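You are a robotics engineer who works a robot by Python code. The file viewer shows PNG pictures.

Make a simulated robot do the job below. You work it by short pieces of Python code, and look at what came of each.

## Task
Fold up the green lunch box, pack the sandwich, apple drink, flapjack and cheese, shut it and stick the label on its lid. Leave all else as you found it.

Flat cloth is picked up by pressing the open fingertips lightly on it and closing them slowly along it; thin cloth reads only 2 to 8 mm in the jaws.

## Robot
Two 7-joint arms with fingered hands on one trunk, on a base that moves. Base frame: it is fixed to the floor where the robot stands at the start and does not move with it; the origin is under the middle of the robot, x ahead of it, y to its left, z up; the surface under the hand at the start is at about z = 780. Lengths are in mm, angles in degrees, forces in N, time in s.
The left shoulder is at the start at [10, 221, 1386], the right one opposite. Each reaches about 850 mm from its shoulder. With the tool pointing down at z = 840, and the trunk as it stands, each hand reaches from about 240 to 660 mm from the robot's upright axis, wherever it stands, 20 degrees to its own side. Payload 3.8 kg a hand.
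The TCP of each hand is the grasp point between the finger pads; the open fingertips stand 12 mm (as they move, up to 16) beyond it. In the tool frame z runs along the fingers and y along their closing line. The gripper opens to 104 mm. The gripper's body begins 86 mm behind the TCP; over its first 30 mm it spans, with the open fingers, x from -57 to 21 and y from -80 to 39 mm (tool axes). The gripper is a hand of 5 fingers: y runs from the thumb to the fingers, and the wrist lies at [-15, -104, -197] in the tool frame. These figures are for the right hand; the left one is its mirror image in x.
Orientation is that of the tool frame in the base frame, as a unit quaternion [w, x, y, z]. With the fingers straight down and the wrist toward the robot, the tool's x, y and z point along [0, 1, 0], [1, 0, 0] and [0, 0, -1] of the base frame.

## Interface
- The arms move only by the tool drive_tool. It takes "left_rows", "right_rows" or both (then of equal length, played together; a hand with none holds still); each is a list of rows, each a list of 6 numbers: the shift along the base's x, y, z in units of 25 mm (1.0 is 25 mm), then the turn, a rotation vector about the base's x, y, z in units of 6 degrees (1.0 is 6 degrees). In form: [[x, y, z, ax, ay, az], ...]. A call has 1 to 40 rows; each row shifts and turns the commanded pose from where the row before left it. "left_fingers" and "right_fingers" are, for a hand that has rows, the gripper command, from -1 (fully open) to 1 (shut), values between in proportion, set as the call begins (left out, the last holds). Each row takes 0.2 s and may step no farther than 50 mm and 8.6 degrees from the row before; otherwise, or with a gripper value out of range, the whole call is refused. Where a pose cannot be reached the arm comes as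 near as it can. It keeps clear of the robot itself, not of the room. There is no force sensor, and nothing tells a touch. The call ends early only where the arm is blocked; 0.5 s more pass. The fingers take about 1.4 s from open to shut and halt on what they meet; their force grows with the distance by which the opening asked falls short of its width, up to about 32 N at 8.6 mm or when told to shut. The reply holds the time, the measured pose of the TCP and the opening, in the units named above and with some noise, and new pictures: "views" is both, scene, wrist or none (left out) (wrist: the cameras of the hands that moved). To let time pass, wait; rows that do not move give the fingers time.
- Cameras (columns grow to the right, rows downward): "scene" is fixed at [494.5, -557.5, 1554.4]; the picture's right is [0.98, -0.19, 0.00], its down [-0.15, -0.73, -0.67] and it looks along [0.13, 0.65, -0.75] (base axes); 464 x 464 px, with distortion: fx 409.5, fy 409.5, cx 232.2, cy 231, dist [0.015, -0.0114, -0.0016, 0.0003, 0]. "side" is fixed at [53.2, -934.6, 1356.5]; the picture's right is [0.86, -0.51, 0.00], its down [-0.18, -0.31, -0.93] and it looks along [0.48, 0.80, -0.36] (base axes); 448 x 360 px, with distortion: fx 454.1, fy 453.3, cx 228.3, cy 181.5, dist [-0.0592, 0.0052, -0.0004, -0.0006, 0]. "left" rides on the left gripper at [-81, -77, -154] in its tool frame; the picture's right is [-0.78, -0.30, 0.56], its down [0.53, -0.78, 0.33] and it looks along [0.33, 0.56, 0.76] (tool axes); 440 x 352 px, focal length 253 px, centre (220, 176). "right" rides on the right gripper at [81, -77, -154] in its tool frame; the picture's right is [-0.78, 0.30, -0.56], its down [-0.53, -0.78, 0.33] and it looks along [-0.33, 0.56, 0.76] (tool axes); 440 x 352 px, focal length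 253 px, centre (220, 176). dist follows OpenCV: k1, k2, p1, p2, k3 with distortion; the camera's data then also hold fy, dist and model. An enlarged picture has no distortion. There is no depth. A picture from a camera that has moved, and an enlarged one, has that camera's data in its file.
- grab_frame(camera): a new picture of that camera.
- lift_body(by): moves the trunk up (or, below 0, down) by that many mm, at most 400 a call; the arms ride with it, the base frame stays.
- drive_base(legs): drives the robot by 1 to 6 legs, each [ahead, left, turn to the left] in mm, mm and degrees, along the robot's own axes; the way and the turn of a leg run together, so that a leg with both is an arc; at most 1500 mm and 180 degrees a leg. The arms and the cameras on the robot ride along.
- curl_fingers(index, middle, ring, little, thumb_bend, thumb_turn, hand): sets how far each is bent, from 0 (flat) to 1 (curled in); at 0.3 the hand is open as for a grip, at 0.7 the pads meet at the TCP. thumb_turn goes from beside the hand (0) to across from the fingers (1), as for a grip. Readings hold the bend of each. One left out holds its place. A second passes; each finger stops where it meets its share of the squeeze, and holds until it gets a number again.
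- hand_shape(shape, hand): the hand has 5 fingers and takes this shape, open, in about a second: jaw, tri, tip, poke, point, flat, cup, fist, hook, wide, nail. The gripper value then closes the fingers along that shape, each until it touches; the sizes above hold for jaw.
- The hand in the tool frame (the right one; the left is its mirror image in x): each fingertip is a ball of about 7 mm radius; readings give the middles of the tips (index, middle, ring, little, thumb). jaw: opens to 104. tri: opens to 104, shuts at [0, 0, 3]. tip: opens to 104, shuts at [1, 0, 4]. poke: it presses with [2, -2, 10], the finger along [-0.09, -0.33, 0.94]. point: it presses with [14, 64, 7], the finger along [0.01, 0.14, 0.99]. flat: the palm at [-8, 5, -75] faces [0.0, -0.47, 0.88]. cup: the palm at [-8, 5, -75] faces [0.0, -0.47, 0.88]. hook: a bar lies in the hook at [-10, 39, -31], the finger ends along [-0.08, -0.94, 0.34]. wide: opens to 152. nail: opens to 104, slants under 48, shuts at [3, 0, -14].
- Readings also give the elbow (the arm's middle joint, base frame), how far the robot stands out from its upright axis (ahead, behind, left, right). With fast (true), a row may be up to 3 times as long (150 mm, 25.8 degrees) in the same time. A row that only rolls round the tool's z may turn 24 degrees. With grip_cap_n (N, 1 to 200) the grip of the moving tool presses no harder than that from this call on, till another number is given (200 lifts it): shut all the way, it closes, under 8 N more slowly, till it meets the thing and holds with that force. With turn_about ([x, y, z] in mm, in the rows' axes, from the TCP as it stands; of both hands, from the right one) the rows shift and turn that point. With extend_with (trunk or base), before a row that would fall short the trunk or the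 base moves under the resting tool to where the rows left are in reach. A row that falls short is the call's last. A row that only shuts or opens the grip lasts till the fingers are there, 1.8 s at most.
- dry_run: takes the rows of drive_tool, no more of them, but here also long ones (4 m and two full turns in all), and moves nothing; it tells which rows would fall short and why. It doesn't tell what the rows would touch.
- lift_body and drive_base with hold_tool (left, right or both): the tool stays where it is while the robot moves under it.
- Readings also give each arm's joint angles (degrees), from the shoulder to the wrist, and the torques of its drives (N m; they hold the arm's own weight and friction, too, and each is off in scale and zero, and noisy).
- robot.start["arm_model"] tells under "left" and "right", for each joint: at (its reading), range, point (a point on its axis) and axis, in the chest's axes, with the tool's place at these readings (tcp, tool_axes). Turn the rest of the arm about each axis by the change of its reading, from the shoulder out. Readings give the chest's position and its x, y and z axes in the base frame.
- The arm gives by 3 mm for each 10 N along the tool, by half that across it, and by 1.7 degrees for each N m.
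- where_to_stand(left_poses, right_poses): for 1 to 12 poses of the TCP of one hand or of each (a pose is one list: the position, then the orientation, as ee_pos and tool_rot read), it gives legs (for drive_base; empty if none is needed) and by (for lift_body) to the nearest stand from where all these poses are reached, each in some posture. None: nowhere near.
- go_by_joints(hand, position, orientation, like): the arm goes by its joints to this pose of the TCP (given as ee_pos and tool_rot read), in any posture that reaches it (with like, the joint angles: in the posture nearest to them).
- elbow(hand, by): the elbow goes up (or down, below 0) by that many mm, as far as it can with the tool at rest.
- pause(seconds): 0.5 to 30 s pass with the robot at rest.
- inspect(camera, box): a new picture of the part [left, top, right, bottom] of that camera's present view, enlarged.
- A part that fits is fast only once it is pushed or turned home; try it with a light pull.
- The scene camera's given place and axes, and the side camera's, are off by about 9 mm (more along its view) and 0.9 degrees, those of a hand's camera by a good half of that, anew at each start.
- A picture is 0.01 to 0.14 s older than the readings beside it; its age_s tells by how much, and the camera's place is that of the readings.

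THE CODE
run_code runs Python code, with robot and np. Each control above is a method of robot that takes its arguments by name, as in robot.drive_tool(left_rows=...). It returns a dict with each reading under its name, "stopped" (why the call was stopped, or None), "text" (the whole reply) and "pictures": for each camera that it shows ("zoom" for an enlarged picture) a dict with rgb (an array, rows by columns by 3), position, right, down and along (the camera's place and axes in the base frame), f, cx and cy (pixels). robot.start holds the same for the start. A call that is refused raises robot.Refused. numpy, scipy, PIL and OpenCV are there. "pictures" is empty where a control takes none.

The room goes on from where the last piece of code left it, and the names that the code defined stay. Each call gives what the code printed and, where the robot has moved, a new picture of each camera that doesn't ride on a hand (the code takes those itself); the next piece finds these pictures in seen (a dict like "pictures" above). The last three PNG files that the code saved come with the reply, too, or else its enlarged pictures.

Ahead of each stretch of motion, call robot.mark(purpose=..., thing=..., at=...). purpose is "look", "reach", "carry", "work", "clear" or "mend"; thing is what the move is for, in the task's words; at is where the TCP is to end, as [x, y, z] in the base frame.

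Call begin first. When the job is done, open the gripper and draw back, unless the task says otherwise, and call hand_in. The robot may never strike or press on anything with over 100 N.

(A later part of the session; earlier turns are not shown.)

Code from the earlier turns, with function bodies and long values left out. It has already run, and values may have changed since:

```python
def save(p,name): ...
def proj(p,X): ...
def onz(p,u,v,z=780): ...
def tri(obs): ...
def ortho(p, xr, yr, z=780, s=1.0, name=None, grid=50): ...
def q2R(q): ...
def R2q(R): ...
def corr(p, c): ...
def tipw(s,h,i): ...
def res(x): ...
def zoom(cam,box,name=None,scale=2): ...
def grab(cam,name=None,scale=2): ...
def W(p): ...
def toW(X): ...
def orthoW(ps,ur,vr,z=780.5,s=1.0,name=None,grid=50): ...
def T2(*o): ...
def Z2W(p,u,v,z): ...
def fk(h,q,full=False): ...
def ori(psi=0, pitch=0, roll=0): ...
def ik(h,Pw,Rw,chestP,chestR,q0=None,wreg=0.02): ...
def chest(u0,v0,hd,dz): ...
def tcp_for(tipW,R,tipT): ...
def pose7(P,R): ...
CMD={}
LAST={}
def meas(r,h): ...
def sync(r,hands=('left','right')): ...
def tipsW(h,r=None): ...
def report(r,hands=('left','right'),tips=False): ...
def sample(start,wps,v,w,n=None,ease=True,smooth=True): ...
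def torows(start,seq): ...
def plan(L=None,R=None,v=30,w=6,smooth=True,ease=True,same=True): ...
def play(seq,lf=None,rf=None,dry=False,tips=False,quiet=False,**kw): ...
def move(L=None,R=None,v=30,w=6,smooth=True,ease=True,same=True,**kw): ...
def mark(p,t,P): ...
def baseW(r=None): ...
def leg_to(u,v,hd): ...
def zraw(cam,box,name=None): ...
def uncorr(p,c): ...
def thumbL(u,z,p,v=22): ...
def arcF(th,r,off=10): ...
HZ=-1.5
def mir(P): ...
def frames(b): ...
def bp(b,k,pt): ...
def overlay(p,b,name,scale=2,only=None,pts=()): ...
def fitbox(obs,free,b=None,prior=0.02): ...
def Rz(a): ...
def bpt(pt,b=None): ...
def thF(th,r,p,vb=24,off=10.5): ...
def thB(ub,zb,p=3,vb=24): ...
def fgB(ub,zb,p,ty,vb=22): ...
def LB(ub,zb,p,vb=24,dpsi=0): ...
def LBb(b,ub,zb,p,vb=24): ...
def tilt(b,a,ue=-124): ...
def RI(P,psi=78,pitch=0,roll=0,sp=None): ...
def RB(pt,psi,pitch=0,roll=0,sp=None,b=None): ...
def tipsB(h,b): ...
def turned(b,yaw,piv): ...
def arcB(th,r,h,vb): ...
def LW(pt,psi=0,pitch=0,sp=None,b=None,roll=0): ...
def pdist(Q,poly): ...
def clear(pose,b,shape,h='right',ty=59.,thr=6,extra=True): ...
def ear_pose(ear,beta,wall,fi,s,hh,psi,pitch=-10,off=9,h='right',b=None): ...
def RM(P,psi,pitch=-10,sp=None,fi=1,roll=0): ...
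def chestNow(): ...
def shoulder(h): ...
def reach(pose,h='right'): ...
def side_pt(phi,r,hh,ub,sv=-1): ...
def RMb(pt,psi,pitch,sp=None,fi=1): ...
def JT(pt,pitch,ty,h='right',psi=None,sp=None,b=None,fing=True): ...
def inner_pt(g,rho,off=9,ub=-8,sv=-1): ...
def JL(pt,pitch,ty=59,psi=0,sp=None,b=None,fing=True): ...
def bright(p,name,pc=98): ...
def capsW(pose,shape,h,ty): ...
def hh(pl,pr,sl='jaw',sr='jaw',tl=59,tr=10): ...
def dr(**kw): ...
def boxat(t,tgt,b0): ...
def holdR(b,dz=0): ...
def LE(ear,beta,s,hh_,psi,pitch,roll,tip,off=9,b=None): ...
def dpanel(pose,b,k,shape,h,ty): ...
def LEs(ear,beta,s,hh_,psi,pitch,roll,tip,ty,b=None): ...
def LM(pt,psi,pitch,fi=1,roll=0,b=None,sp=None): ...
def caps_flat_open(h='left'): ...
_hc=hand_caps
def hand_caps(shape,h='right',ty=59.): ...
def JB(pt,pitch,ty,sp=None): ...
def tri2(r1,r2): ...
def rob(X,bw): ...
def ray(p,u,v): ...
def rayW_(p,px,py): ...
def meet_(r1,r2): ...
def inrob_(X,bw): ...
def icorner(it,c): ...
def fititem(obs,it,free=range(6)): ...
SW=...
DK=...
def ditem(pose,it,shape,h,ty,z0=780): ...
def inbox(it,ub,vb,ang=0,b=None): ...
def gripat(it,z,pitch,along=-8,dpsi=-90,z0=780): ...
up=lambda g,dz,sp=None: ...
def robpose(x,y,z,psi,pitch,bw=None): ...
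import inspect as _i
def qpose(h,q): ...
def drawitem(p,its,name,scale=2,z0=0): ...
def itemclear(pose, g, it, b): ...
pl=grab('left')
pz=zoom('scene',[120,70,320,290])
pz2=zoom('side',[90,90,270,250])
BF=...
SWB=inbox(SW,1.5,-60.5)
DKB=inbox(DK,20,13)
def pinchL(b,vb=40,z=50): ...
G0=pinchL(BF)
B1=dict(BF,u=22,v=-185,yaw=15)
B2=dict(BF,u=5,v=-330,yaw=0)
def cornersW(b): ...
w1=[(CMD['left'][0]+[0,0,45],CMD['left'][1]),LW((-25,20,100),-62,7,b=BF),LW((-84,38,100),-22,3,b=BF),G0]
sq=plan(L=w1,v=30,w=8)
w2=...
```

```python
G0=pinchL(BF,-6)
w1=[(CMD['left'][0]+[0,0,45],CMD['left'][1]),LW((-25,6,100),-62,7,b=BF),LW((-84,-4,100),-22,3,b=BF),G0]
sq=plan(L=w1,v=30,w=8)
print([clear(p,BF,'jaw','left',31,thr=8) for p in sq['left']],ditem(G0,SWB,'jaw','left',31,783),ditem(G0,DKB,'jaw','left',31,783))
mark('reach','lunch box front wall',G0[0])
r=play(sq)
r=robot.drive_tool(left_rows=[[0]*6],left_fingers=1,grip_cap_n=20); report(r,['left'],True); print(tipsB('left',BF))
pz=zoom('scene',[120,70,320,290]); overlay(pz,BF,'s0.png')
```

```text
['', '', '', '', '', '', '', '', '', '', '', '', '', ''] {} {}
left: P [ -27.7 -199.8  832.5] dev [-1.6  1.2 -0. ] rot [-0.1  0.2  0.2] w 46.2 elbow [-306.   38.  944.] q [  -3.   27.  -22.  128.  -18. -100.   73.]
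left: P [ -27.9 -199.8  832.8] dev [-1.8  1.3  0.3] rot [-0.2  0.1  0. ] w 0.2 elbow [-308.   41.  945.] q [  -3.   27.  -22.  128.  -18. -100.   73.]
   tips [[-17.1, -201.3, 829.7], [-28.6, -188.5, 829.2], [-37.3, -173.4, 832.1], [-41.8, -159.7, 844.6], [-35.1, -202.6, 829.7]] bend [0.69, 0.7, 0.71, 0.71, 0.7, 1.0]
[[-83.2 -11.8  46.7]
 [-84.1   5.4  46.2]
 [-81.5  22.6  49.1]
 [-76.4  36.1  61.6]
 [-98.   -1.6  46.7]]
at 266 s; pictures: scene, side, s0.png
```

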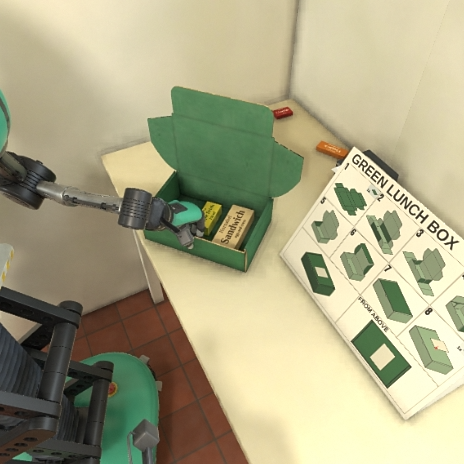

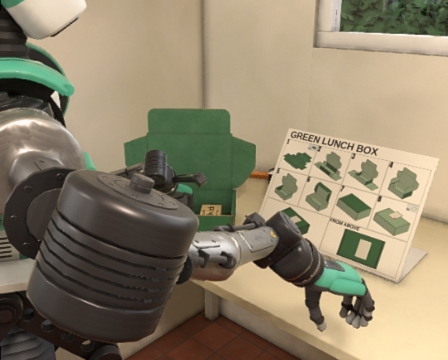

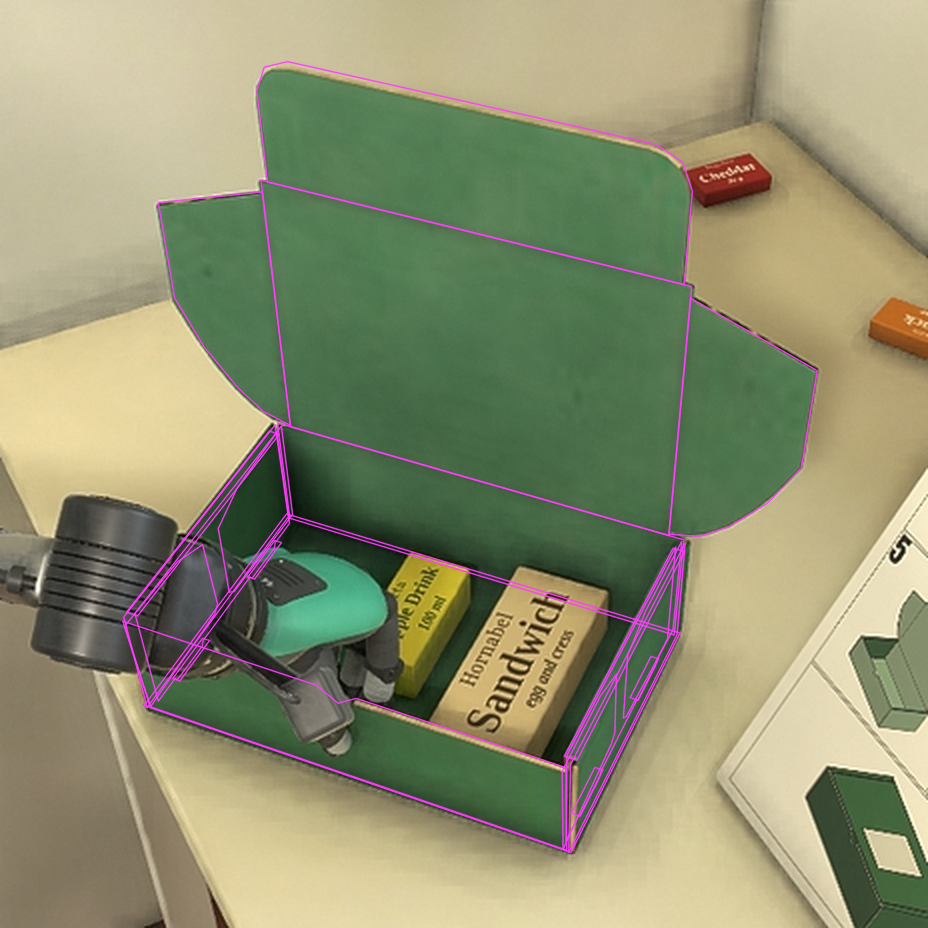

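```python
B1=dict(BF,u=16,v=-185,yaw=8); B2=dict(BF,u=5,v=-330,yaw=0)
K='u v yaw'.split()
w2=[pinchL(boxat(t,{k:B1[k] for k in K},BF),-6) for t in (0.33,0.66,1)]
print([reach(g,'left') for g in w2],cornersW(B1),dr(L=w2,v=15,w=4))
mark('carry','lunch box',pinchL(B2,-6)[0])
r=move(L=w2,v=15,w=4,tips=True)
pz=zoom('scene',[120,90,340,330]); overlay(pz,B1,'s0.png')
```

```text
[264, 240, 221] [array([ 122., -305.]), array([ -52., -330.]), array([-90., -65.]), array([ 84., -40.])] (10, 'every row is in reach')
left: P [ -72.1 -201.4  831.7] dev [ 0.2  2.1 -0.8] rot [0.2 0.3 0.4] w 0.2 elbow [-321.  126. 1001.] q [-17.  44. -19. 139.  -5. -80.  62.]
   tips [[-63.4, -207.1, 828.2], [-69.4, -190.2, 828.3], [-69.6, -173.1, 831.7], [-65.7, -159.2, 844.4], [-77.4, -202.8, 828.6]] bend [0.68, 0.72, 0.72, 0.72, 0.7, 1.0]
at 270 s; pictures: scene, side, s0.png
```

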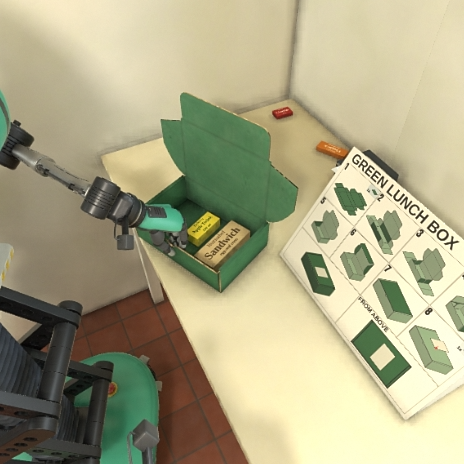

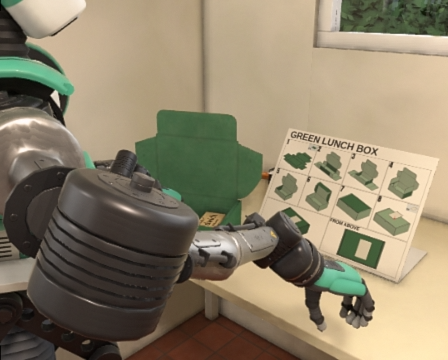

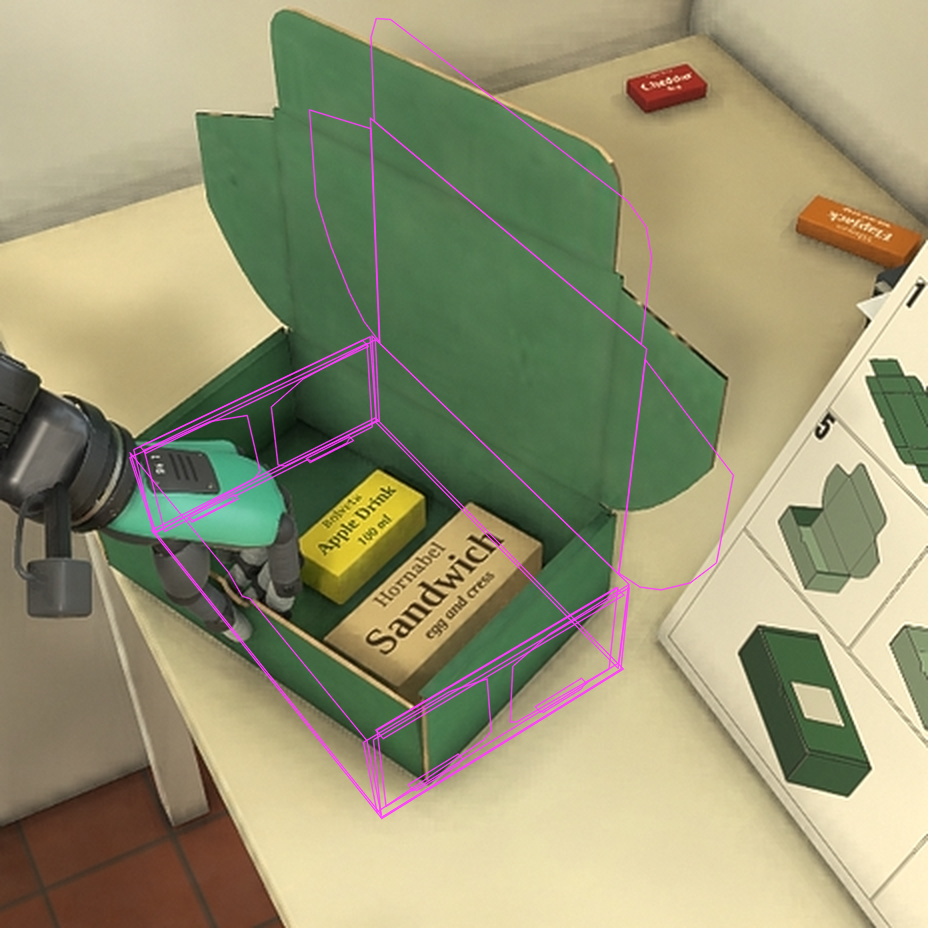

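```python
BF=fitbox([(pz,'oR',(-87,-134,-3),427,779),(pz,'oR',(87,-134,-3),612,586),(pz,'F',(-165,-131,-1.5),420,707),(pz,'dL',(304,191,0),197,113),(pz,'dR',(304,-191,0),726,378),(pz,'lid',(335,122,0),275,109),(pz,'lid',(335,-122,0),620,275)],['u','v','yaw','lid'],dict(B1,yaw=22,v=-165)); BX=dict(BF)
overlay(pz,BF,'s0.png'); print(cornersW(BF)); print(tipsB('left',BF)); print(LAST['left_joint torques'])
```

```text
{'u': 12.6, 'v': -161.0, 'yaw': 23.1, 'lid': 1.1} res [ 3.8  0.1 -0.5  5.3 -1.2 -2.9 -0.4 -1.4 -0.1 -0.5 -0.9 -1.3 -0.6  0.1]
[array([ 146., -250.]), array([ -16., -319.]), array([-121.,  -72.]), array([41., -3.])]
[[-88.  -12.6  45.2]
 [-86.9   5.3  45.3]
 [-80.4  21.1  48.7]
 [-71.3  32.4  61.4]
 [-99.2  -3.1  45.6]]
[2.56, 3.1, 3.14, 4.8, -0.73, 0.3, -0.08]
at 270 s; pictures: s0.png
```

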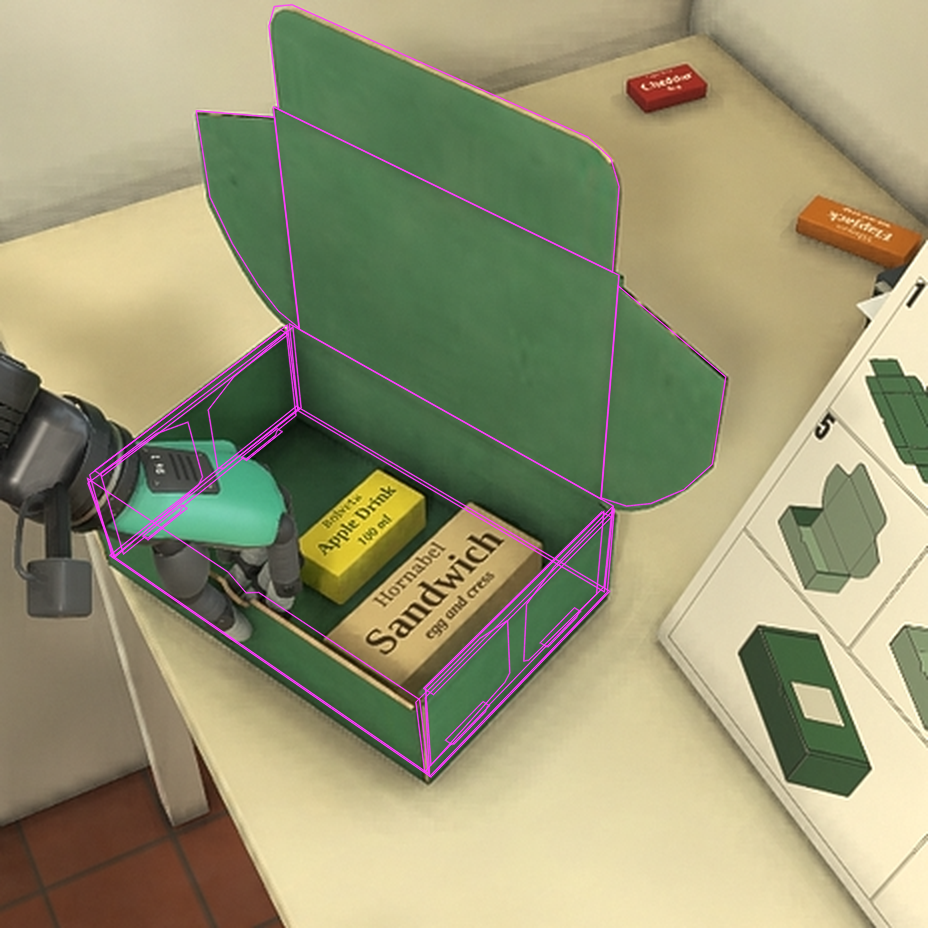

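```python
SWB=inbox(SW,1.5,-60.5); DKB=inbox(DK,20,13)
def pinchR(b,ub=8,z=56,psi=-78): return LW((ub,-130.5,z),psi,0,b=b)
G1=pinchR(BF)
print(clear(G1,BF,'jaw','left',26,thr=15),ditem(G1,SWB,'jaw','left',26,783))
P0,R0=CMD['left']
w1=[(P0+[0,0,48],R0,14),LW((-45,-65,108),-55,0,b=BF),up(G1,46),G1]
sq=plan(L=w1,v=30,w=8)
for p in sq['left']: print(np.round(p[0]),clear(p,BF,'jaw','left',26,thr=8))
B2=dict(BF,u=8,v=-330,yaw=0)
w2=[pinchR(boxat(t,{k:B2[k] for k in K},BF)) for t in (0.5,1)]
for g in [G1]+w2:
    q,e,pts=ik('left',*g,*chestNow()); print(np.round(g[0]),reach(g,'left'),np.round(q),round(e,1),np.round(pts[3]),hh(g,CMD['right']))
print(dr(L=w1+w2+[up(w2[-1],60)],w=8))
pz=zoom('scene',[170,220,270,320],'s0.png')
```

```text
i/oR:14.4 m/eBR:14.8 m/oR:10.8 r/eBR:10.9 r/oR:7.3 r/iR:14.3 l/dR:14.0 l/eBR:7.6 l/oR:4.2 l/sR:5.9 l/iR:11.2 t/iR:11.7 {}
[ -72. -203.  841.] i/F:6.4
[ -72. -203.  855.] i/F:7.2
[ -72. -203.  869.] 
[ -72. -203.  879.] 
[ -67. -206.  884.] 
[ -47. -216.  888.] 
[ -19. -230.  890.] 
[   6. -243.  890.] 
[  37. -260.  889.] 
[  64. -274.  887.] 
[  71. -278.  881.] 
[  71. -278.  856.] r/oR:7.4
[  71. -278.  838.] r/oR:7.3 l/eBR:7.6 l/oR:4.2 l/sR:5.9
[  71. -278.  838.] 391 [ 14.  21.  -5. 104.  35. -75. -19.] 0.0 [-243.  -12.  948.] (364, 'cam', 'cam')
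[  44. -372.  838.] 415 [ 23.  19. -19.  97.  37. -74. -20.] 0.0 [-212.  -46.  957.] (292, 'cam', 'cam')
[  16. -460.  838.] 454 [ 34.  15. -33.  87.  41. -70. -22.] 0.0 [-180.  -92.  977.] (226, 'cam', 'cam')
(21, 'left hand would fall short: row 3, 4 (row 3: joint 4 at its end (1 is at the shoulder); short by 5.0 mm and 0.0 degrees; another posture of the arm reaches the last pose; with extend_with the robot looks for a place from which the')
at 270 s; pictures: scene, side, s0.png
```

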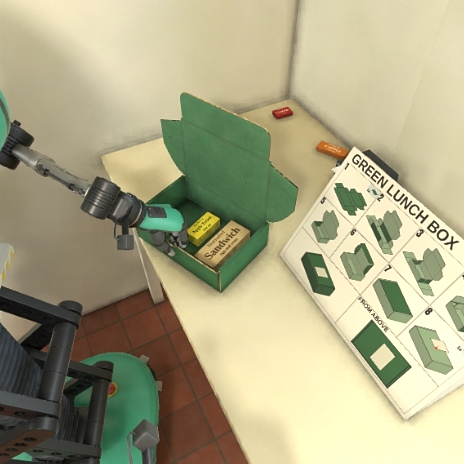

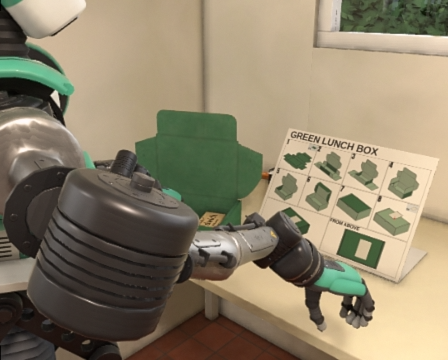

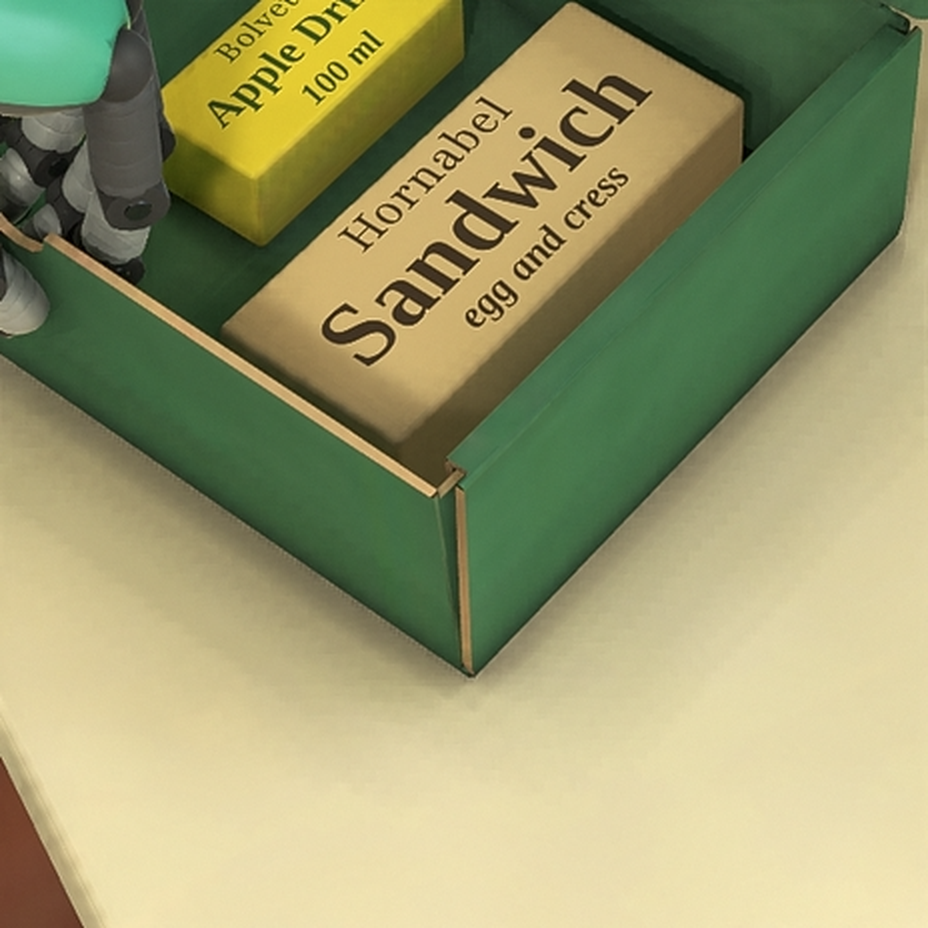

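```python
G1=pinchR(BF,10,56,-80)
w1=[LW((-92,-14,66),-31,2,sp=7,b=BF),LW((-87,-40,98),-38,1,b=BF),LW((-35,-85,108),-60,0,b=BF),up(G1,46),G1]
sq=plan(L=w1,v=28,w=8)
print([clear(p,BF,'jaw','left',26,thr=4) for p in sq['left']])
w2=[pinchR(boxat(t,{k:B2[k] for k in K},BF),10,56,-80) for t in (0.5,1)]
t=dr(L=w1+w2,w=8); print(t)
if 'every row' in t[1]:
    mark('clear','lunch box front wall',w1[1][0])
    r=robot.drive_tool(left_rows=[[0]*6],left_fingers=0.25); report(r,['left'])
    mark('reach','lunch box right wall',G1[0])
    r=play(sq,tips=True); print(tipsB('left',BF))
    pz=zoom('scene',[120,90,340,330]); overlay(pz,BF,'s0.png'); pl=grab('left'); overlay(pl,BF,'l0.png')
```

```text
['', '', '', '', '', '', '', '', '', '', '', '', '']
(19, 'every row is in reach')
left: P [ -72.6 -200.5  830.6] dev [-0.3  3.  -1.9] rot [0.3 0.3 0.2] w 39.5 elbow [-318.  125.  999.] q [-17.  44. -19. 139.  -5. -80.  62.]
left: P [  74.  -275.8  838.9] dev [1.  1.3 0.4] rot [0.2 0.4 0.3] w 39.5 elbow [-196.   60. 1011.] q [ 21.  43. -24. 102.  50. -62.  -6.]
   tips [[82.6, -300.6, 835.5], [96.7, -291.7, 834.8], [112.2, -282.8, 838.2], [126.2, -277.1, 850.6], [58.6, -253.1, 835.9]] bend [0.55, 0.55, 0.55, 0.55, 0.55, 1.0]
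[[   9.6 -155.9   52.5]
 [  26.1 -153.2   51.8]
 [  43.8 -151.1   55.2]
 [  58.9 -151.4   67.6]
 [   6.2 -102.7   52.9]]
at 275 s; pictures: scene, side, s0.png, l0.png
```

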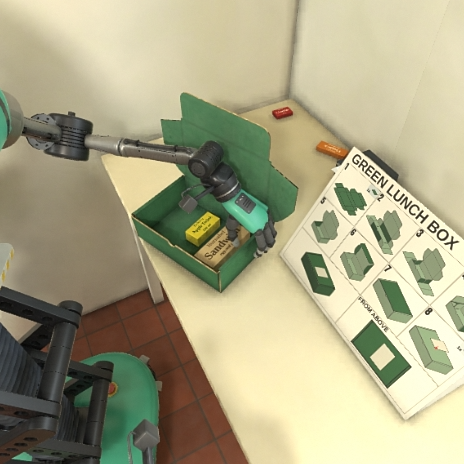

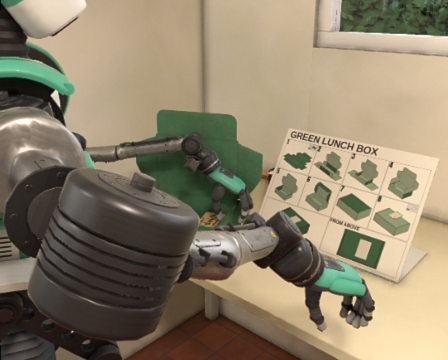

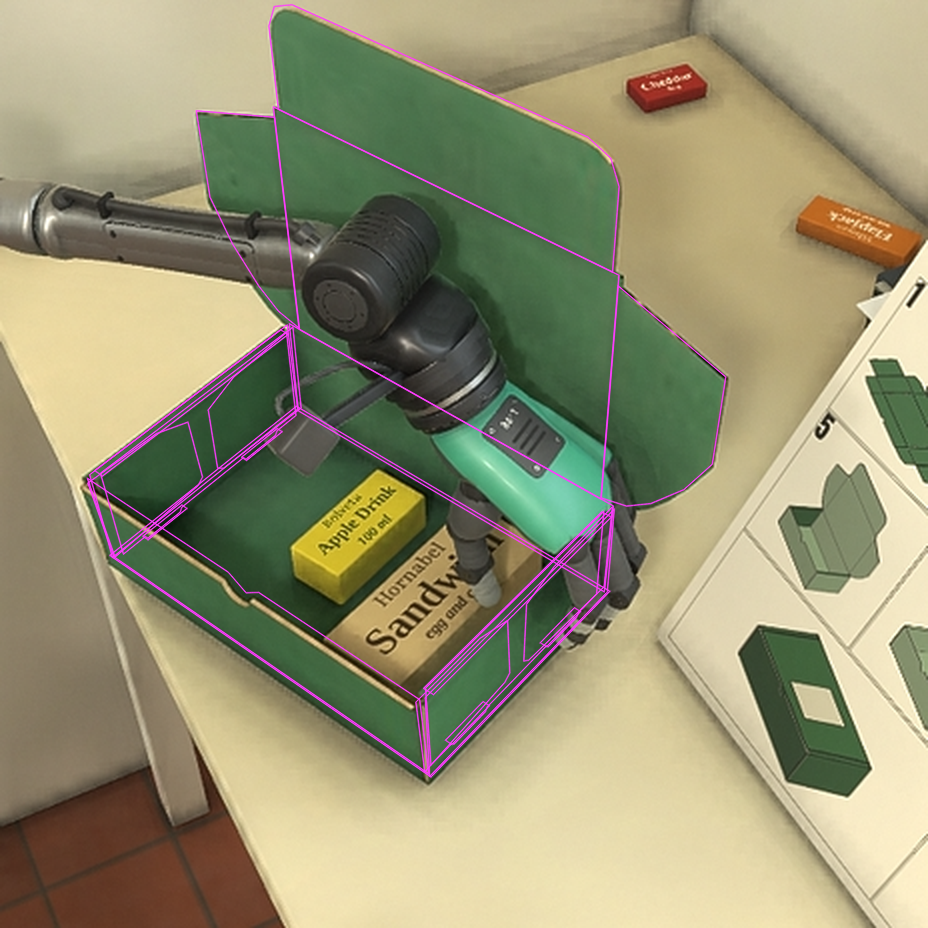

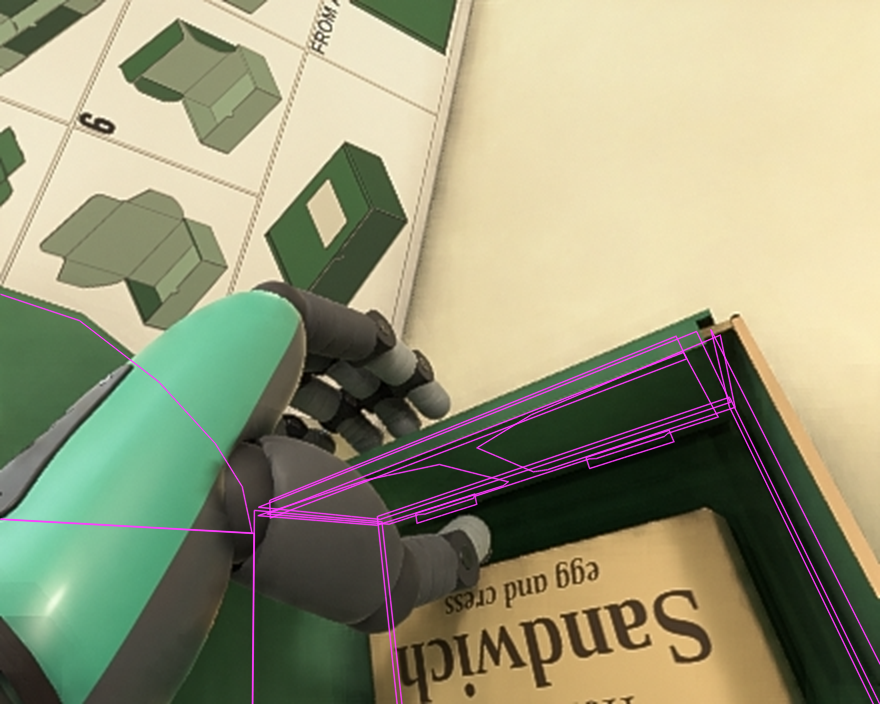

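```python
Bm=dict(BF,u=3,v=-225,yaw=10); B2=dict(BF,u=5,v=-330,yaw=-1)
w2=[pinchR(Bm,10,56,-80),pinchR(B2,10,56,-80)]
print(dr(L=w2,v=18,w=4))
r=robot.drive_tool(left_rows=[[0]*6],left_fingers=1,grip_cap_n=10); report(r,['left'])
mark('carry','lunch box',w2[-1][0])
r=move(L=w2,v=18,w=4,tips=True)
pz=zoom('scene',[130,110,380,380]); overlay(pz,B2,'s0.png'); pl=grab('left'); overlay(pl,B2,'l0.png')
```

```text
(13, 'every row is in reach')
left: P [  74.  -275.5  838.7] dev [1.  1.6 0.2] rot [0.2 0.4 0.3] w 11.5 elbow [-196.   60. 1011.] q [ 21.  43. -24. 102.  50. -62.  -6.]
left: P [  13.  -459.5  840. ] dev [0.3 1.2 1.5] rot [0.1 0.2 0.4] w 8.0 elbow [-158.  -72.  995.] q [ 40.  21. -41.  86.  49. -66. -20.]
   tips [[9.4, -470.1, 836.1], [26.7, -469.7, 836.1], [44.3, -472.0, 840.6], [58.1, -470.3, 852.8], [12.3, -450.4, 836.9]] bend [0.68, 0.66, 0.63, 0.64, 0.67, 1.0]
at 281 s; pictures: scene, side, s0.png, l0.png
```

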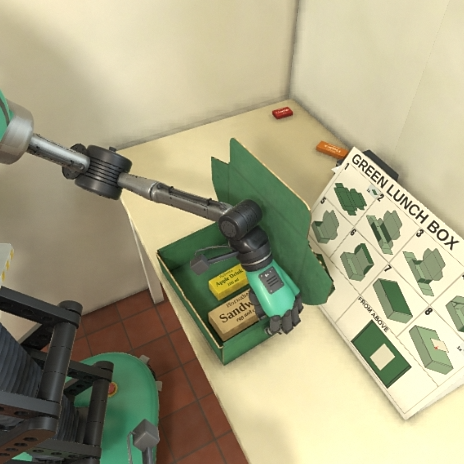

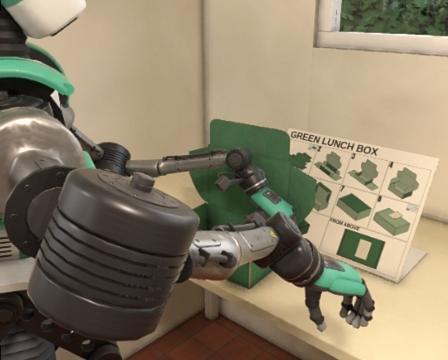

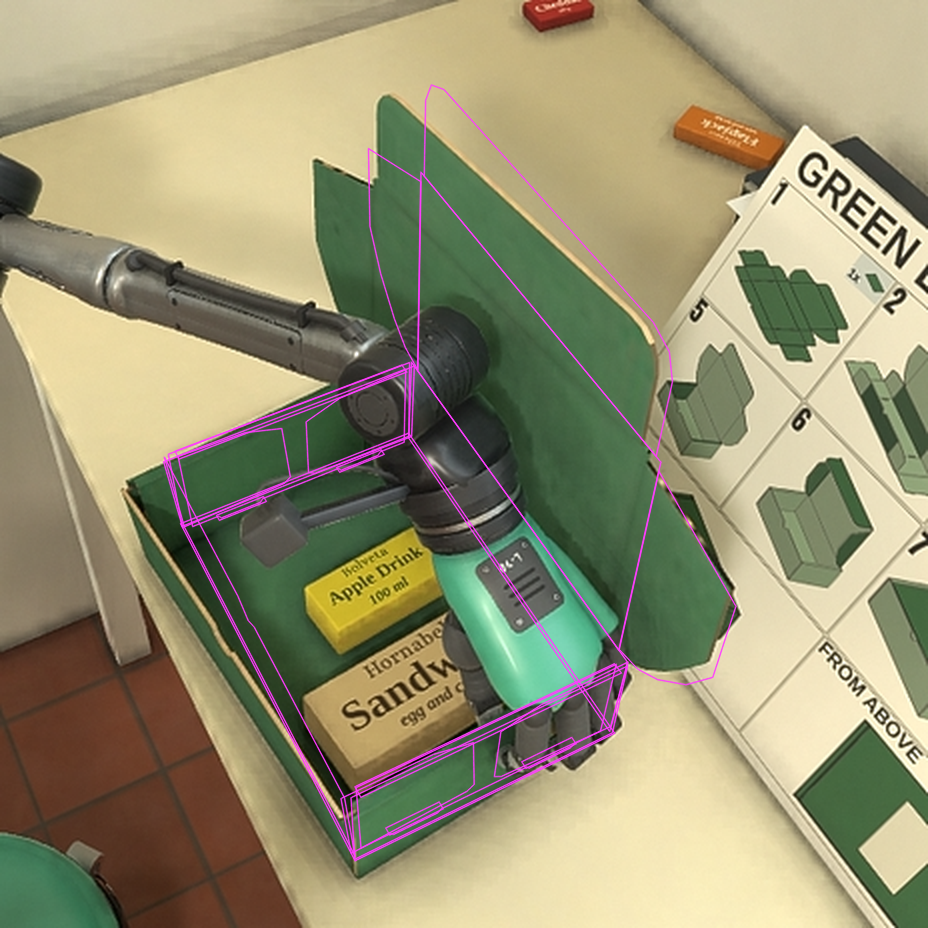

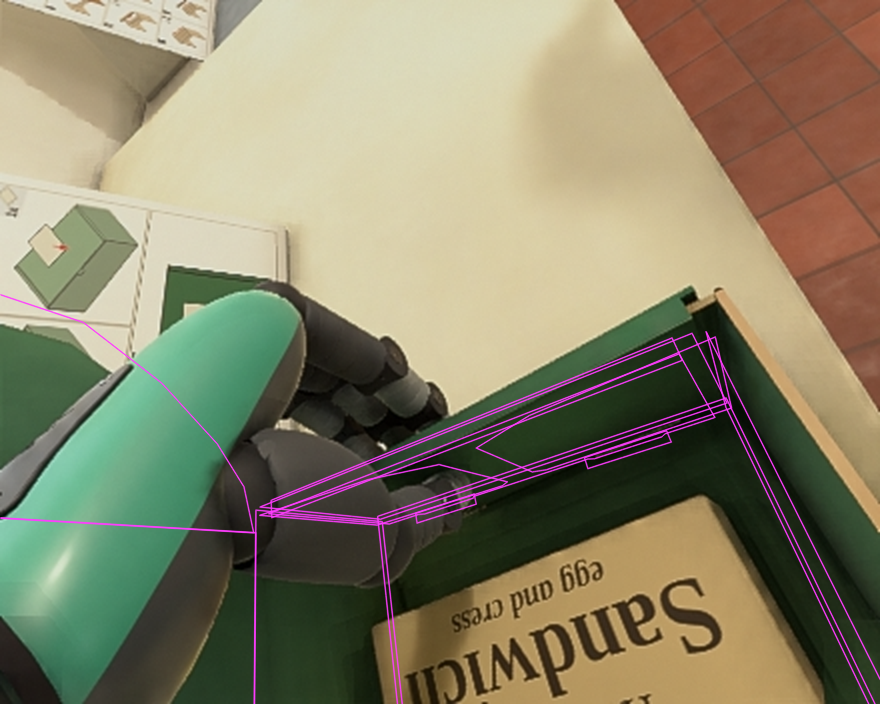

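```python
BF=fitbox([(pz,'oR',(-87,-134,-3),357,876),(pz,'F',(-165,-131,-1.5),341,818),(pz,'F',(-165,131,-1.5),124,492),(pz,'dL',(304,191,0),315,160),(pz,'dR',(304,-191,0),734,604),(pz,'lid',(335,122,0),375,180),(pz,'lid',(335,-122,0),650,452),(pl,'F',(-165,-131,-1.5),718,291),(pl,'oR',(-87,-211,-3),690,287)],['u','v','yaw','lid','F'],dict(B2,yaw=7)); BX=dict(BF)
overlay(pz,BF,'s0.png'); overlay(pl,BF,'l0.png'); print(cornersW(BF))
pz3=zoom('scene',[260,90,370,200],'s1.png')
```

```text
{'u': -12.0, 'v': -332.1, 'yaw': 4.3, 'lid': 0.4, 'F': 85.9} res [ 0.9  3.3 -0.   1.4 -0.  -2.5  1.1 -0.2 -1.4 -4.8  0.5  0.3 -1.7  1.8 -0.1 -0.9 -0.6  0.3]
[array([  86., -459.]), array([ -90., -472.]), array([-110., -205.]), array([  66., -192.])]
at 281 s; pictures: s0.png, l0.png, s1.png
```

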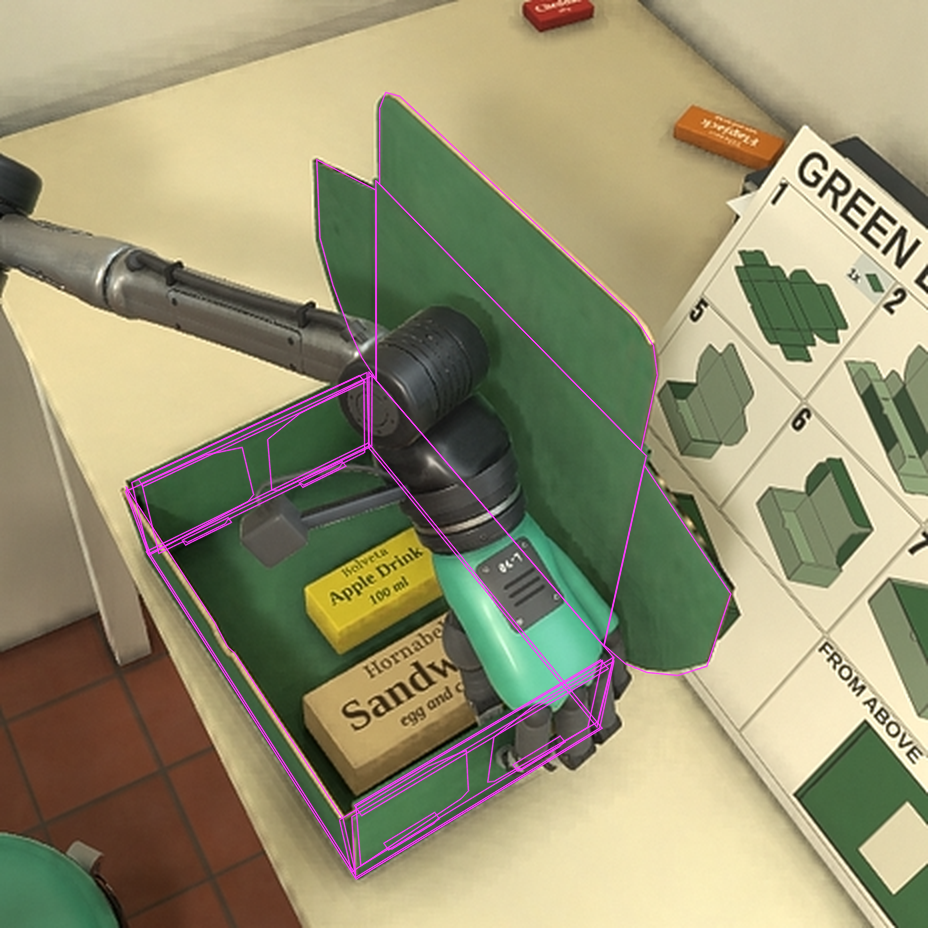

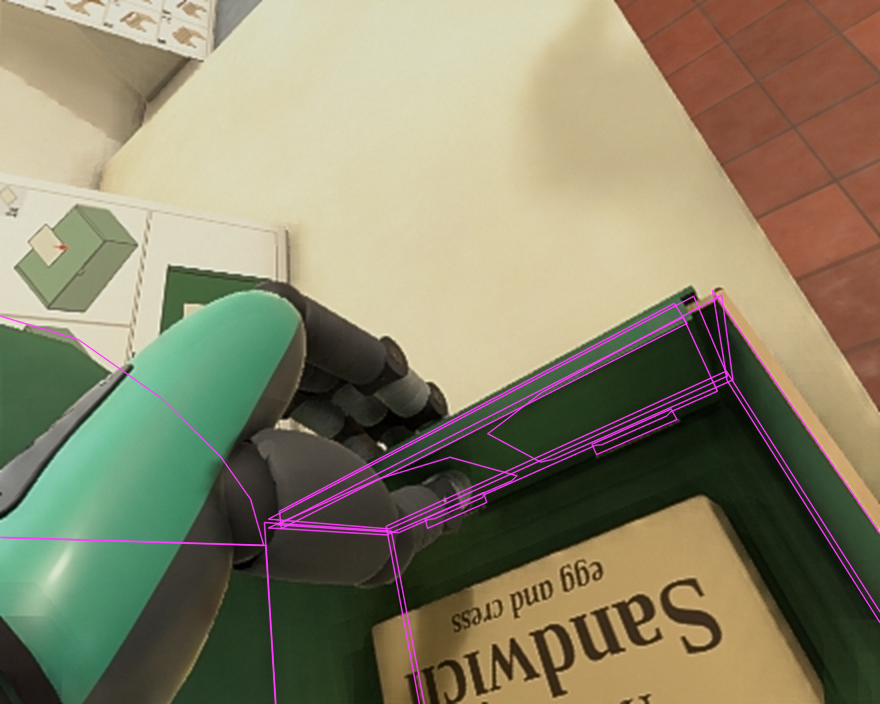

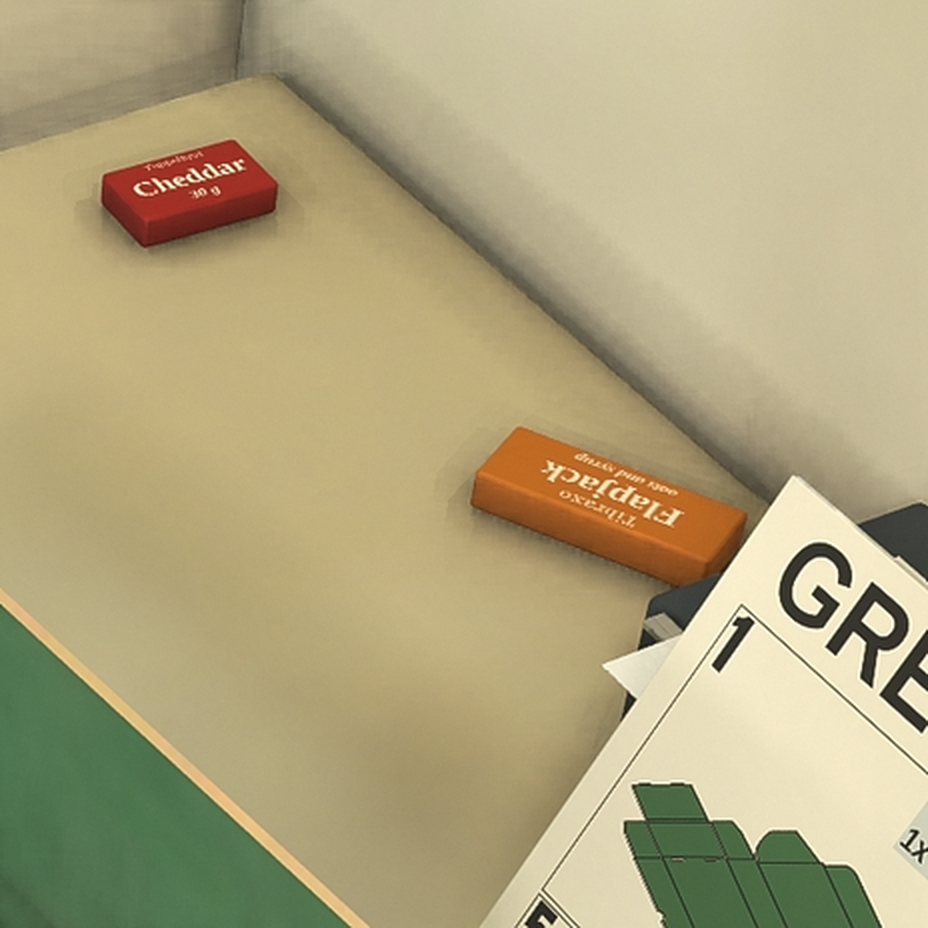

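```python
CH=fititem([(pz3,(-1,1,1),104,172),(pz3,(1,1,1),235,139),(pz3,(1,-1,1),277,181),(pz3,(-1,-1,1),143,220),(pz3,(-1,-1,0),143,246),(pz3,(1,-1,0),276,208),(pz3,(-1,1,0),103,203)],[474,197,0,60,34,15])
FJ=fititem([(pz3,(-1,1,1),518,428),(pz3,(1,1,1),746,510),(pz3,(1,-1,1),702,556),(pz3,(-1,-1,1),473,474),(pz3,(-1,-1,0),472,506)],[499,-38,-62,89,35,15])
FJ2=FJ.copy(); FJ2[2]+=180   # long axis so that psi = angle-90
CH2=np.array([CH[0],CH[1],CH[2]+90,CH[4],CH[3],CH[5]])
GF=gripat(FJ2,13,3,along=-6); GC=gripat(CH2,13,3,along=-4)
PF=gripat(inbox(FJ2,10,62,ang=8),13,3,along=-6,z0=783); PC=gripat(inbox(CH2,-48,35),13,3,along=-4,z0=783)
for g in (GF,GC,PF,PC): print(np.round(g[0]),np.round(g[0]+g[1]@[15,-137.5,-241]))
r=robot.where_to_stand(left_poses=[[float(a) for a in pose7(*g)] for g in (GF,GC,PF,PC)]); print(r['text'])
print(baseW(),shoulder('left'))
```

```text
[476.2 200.2  -3.5  58.9  33.2  12.4] res [-0.1  0.9  0.2 -0.2  0.4  0.1  0.7 -0.7 -0.2 -0.1 -0.5  0.4 -0.5 -0.4]
[497.2 -37.7 -62.   86.6  33.1  14. ] res [-0.2 -0.7 -1.  -0.3  0.7  1.2  1.1 -0.1 -0.6 -0.1]
[500. -43. 793.] [ 361. -100. 1026.]
[476. 196. 793.] [ 327.  220. 1026.]
[ -13. -271.  796.] [ -30. -121. 1029.]
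[ -66. -301.  796.] [ -63. -150. 1029.]
legs: [[75.0, 225.0, 0.0]]
by: -100.0
[-479.2 -262.6  -25. ] [-353.8  -74.4 1212.8]
at 281 s; pictures: scene, side
```

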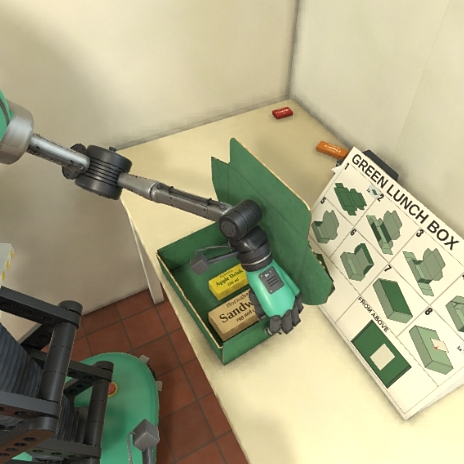

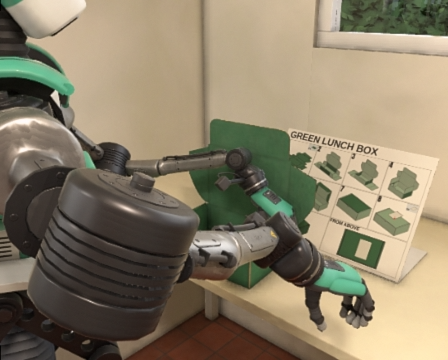

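```python
SWB=inbox(SW,1.5,-60.5); DKB=inbox(DK,20,13)
P0,R0=CMD['left']
w1=[(P0+[-3,0,40],R0,14),(np.array([-12,-380,905.]),ori(-72,0)),(np.array([-25,-200,925.]),ori(-50,0)),(np.array([10,-70,935.]),ori(-25,0)),(np.array([120,-30,935.]),ori(0,0)),(np.array([270,-50,935.]),ori(25,3))]
sq=plan(L=w1,v=40,w=8)
for p in sq['left']:
    q,e,pts=ik('left',*p,*chestNow()); print(np.round(p[0]),reach(p,'left'),np.round(q),np.round(pts[3]),clear(p,BF,'jaw','left',28,thr=22))
print(dr(L=w1,v=40,w=8))
```

```text
[  13. -461.  845.] 455 [ 35.  15. -33.  87.  43. -72. -25.] [-177.  -92.  979.] i/eBR:19.8 i/oR:15.6 i/sR:21.6 m/eBR:18.1 m/oR:14.3 m/sR:20.5 m/iR:21.3 r/eBR:16.4 r/oR:12.9 r/sR:17.2 r/iR:19.9 l/lid:19.1 l/dR:9.4 l/eBR:15.8 l/oR:11.9 l/sR:13.3 l/iR:18.9 t/eBR:17.5 t/oR:21.7 t/sR:19.9 t/iR:14.7 palm/lid:21.2 palm/dR:15.0
[  12. -461.  857.] 451 [ 36.  15. -32.  88.  44. -73. -24.] [-175.  -93.  981.] i/eBR:21.0 i/oR:15.6 i/sR:17.4 m/eBR:18.1 m/oR:14.3 m/sR:16.0 m/iR:21.3 r/eBR:16.6 r/oR:12.9 r/sR:14.3 r/iR:19.9 l/lid:19.5 l/dR:10.1 l/eBR:21.4 l/oR:16.7 l/sR:17.1 t/eBR:19.1 t/oR:21.7 t/sR:16.3 t/iR:14.7 palm/lid:21.8 palm/dR:15.7
[  11. -461.  870.] 447 [ 36.  15. -32.  90.  44. -75. -22.] [-172.  -93.  983.] i/oR:16.9 i/sR:18.0 m/eBR:21.9 m/oR:15.6 m/sR:16.6 r/eBR:21.5 r/oR:16.1 r/sR:16.7 l/lid:20.4 l/dR:11.5 t/sR:17.4 t/iR:16.5 palm/dR:17.2
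[   8. -458.  883.] 438 [ 36.  15. -32.  93.  43. -77. -20.] [-171.  -91.  983.] i/oR:21.2 i/sR:21.3 m/oR:20.0 m/sR:20.0 r/sR:21.8 l/lid:19.2 l/dR:13.8 palm/dR:19.3
[  -3. -422.  896.] 400 [ 30.  18. -26. 103.  40. -81. -16.] [-190.  -67.  969.] l/lid:21.6 l/dR:21.7
[ -12. -378.  905.] 361 [ 23.  19. -20. 112.  38. -85. -15.] [-214.  -42.  957.] 
[ -17. -340.  911.] 332 [ 16.  21. -14. 119.  37. -88. -13.] [-235.  -23.  949.] 
[ -20. -302.  916.] 305 [ 10.  21.  -7. 125.  36. -89. -12.] [-258.   -5.  944.] 
[ -23. -263.  919.] 282 [  4.  22.  -0. 130.  37. -91. -12.] [-281.   12.  942.] 
[ -25. -224.  923.] 265 [ -1.  22.   7. 134.  38. -91. -12.] [-302.   27.  942.] l/lid:20.0
[ -24. -186.  926.] 252 [ -6.  22.  15. 137.  39. -91. -11.] [-323.   40.  944.] l/dL:16.2
[ -18. -143.  930.] 246 [-10.  22.  23. 138.  40. -91. -10.] [-339.   51.  948.] r/dL:19.1 l/dL:7.0
[  -7. -103.  933.] 250 [-12.  22.  29. 137.  41. -91.  -8.] [-347.   57.  950.] 
[  8. -73. 935.] 259 [-11.  22.  33. 135.  39. -91.  -6.] [-345.   58.  951.] 
[ 30. -55. 935.] 272 [ -8.  22.  33. 132.  34. -91.  -2.] [-331.   53.  949.] 
[ 66. -39. 935.] 299 [ -2.  23.  31. 126.  28. -92.   2.] [-303.   42.  948.] 
[106. -31. 935.] 332 [  6.  23.  28. 118.  21. -91.   6.] [-270.   28.  951.] 
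[143. -30. 935.] 362 [ 13.  24.  24. 111.  14. -90.  11.] [-241.   14.  957.] 
[180. -32. 935.] 394 [ 20.  24.  20. 103.   7. -88.  16.] [-213.    0.  966.] 
[218. -36. 935.] 430 [ 27.  24.  16.  93.   1. -86.  22.] [-184.  -15.  981.] 
[252. -44. 935.] 465 [ 34.  24.  12.  84.  -4. -83.  28.] [-159.  -29.  998.] 
[270. -50. 935.] 484 [ 39.  24.   9.  78.  -7. -82.  32.] [-145.  -38. 1010.] 
(22, 'every row is in reach')
at 281 s; pictures: scene, side
```

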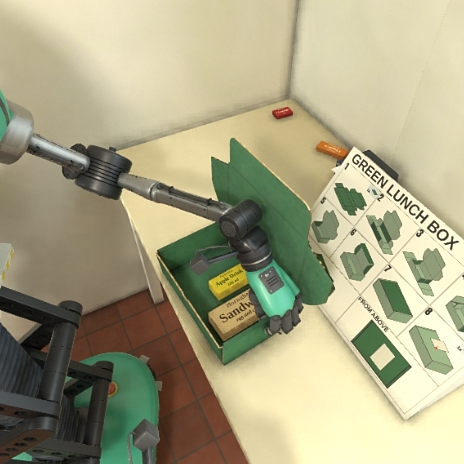

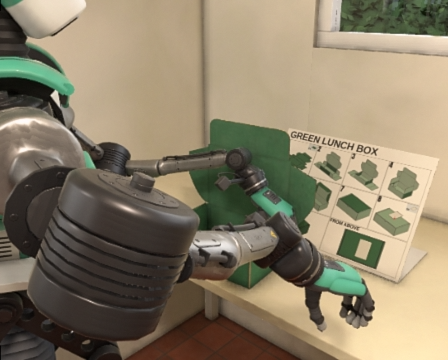

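```python
w1=[(P0+[-3,0,40],R0,14),(np.array([-14,-380,905.]),ori(-72,0)),(np.array([-36,-200,920.]),ori(-52,0)),(np.array([-4,-64,930.]),ori(-27,0)),(np.array([120,-25,935.]),ori(0,0)),(np.array([280,-55,940.]),ori(30,3))]
sq=plan(L=w1,v=40,w=8); print([clear(p,BF,'jaw','left',30,thr=14) for p in sq['left'][4:]],min(reach(p,'left') for p in sq['left']))
t=dr(L=w1,v=40,w=8); print(t)
if 'every row' in t[1]:
    mark('clear','lunch box',w1[0][0])
    r=robot.drive_tool(left_rows=[[0]*6],left_fingers=0.1); report(r,['left'])
    mark('reach','flapjack',GF[0])
    r=play(sq)
    pl=grab('left'); drawitem(pl,[FJ,CH],'l0.png')
    pz=zoom('scene',[130,110,380,380]); overlay(pz,BF,'s0.png')
```

```text
['', '', '', '', '', '', '', '', '', '', '', '', '', '', '', '', '', '', ''] 240
(23, 'every row is in reach')
left: P [  12.8 -459.8  839.6] dev [0.1 0.9 1.1] rot [0.1 0.2 0.4] w 47.0 elbow [-158.  -72.  995.] q [ 40.  21. -41.  86.  49. -66. -20.]
left: P [280.7 -53.6 941. ] dev [0.7 1.4 1. ] rot [-0.1  0.3  0.7] w 47.3 elbow [-121.   29. 1066.] q [ 46.  44. -21.  73.  15. -83.  56.]
at 287 s; pictures: scene, side, l0.png, s0.png
```

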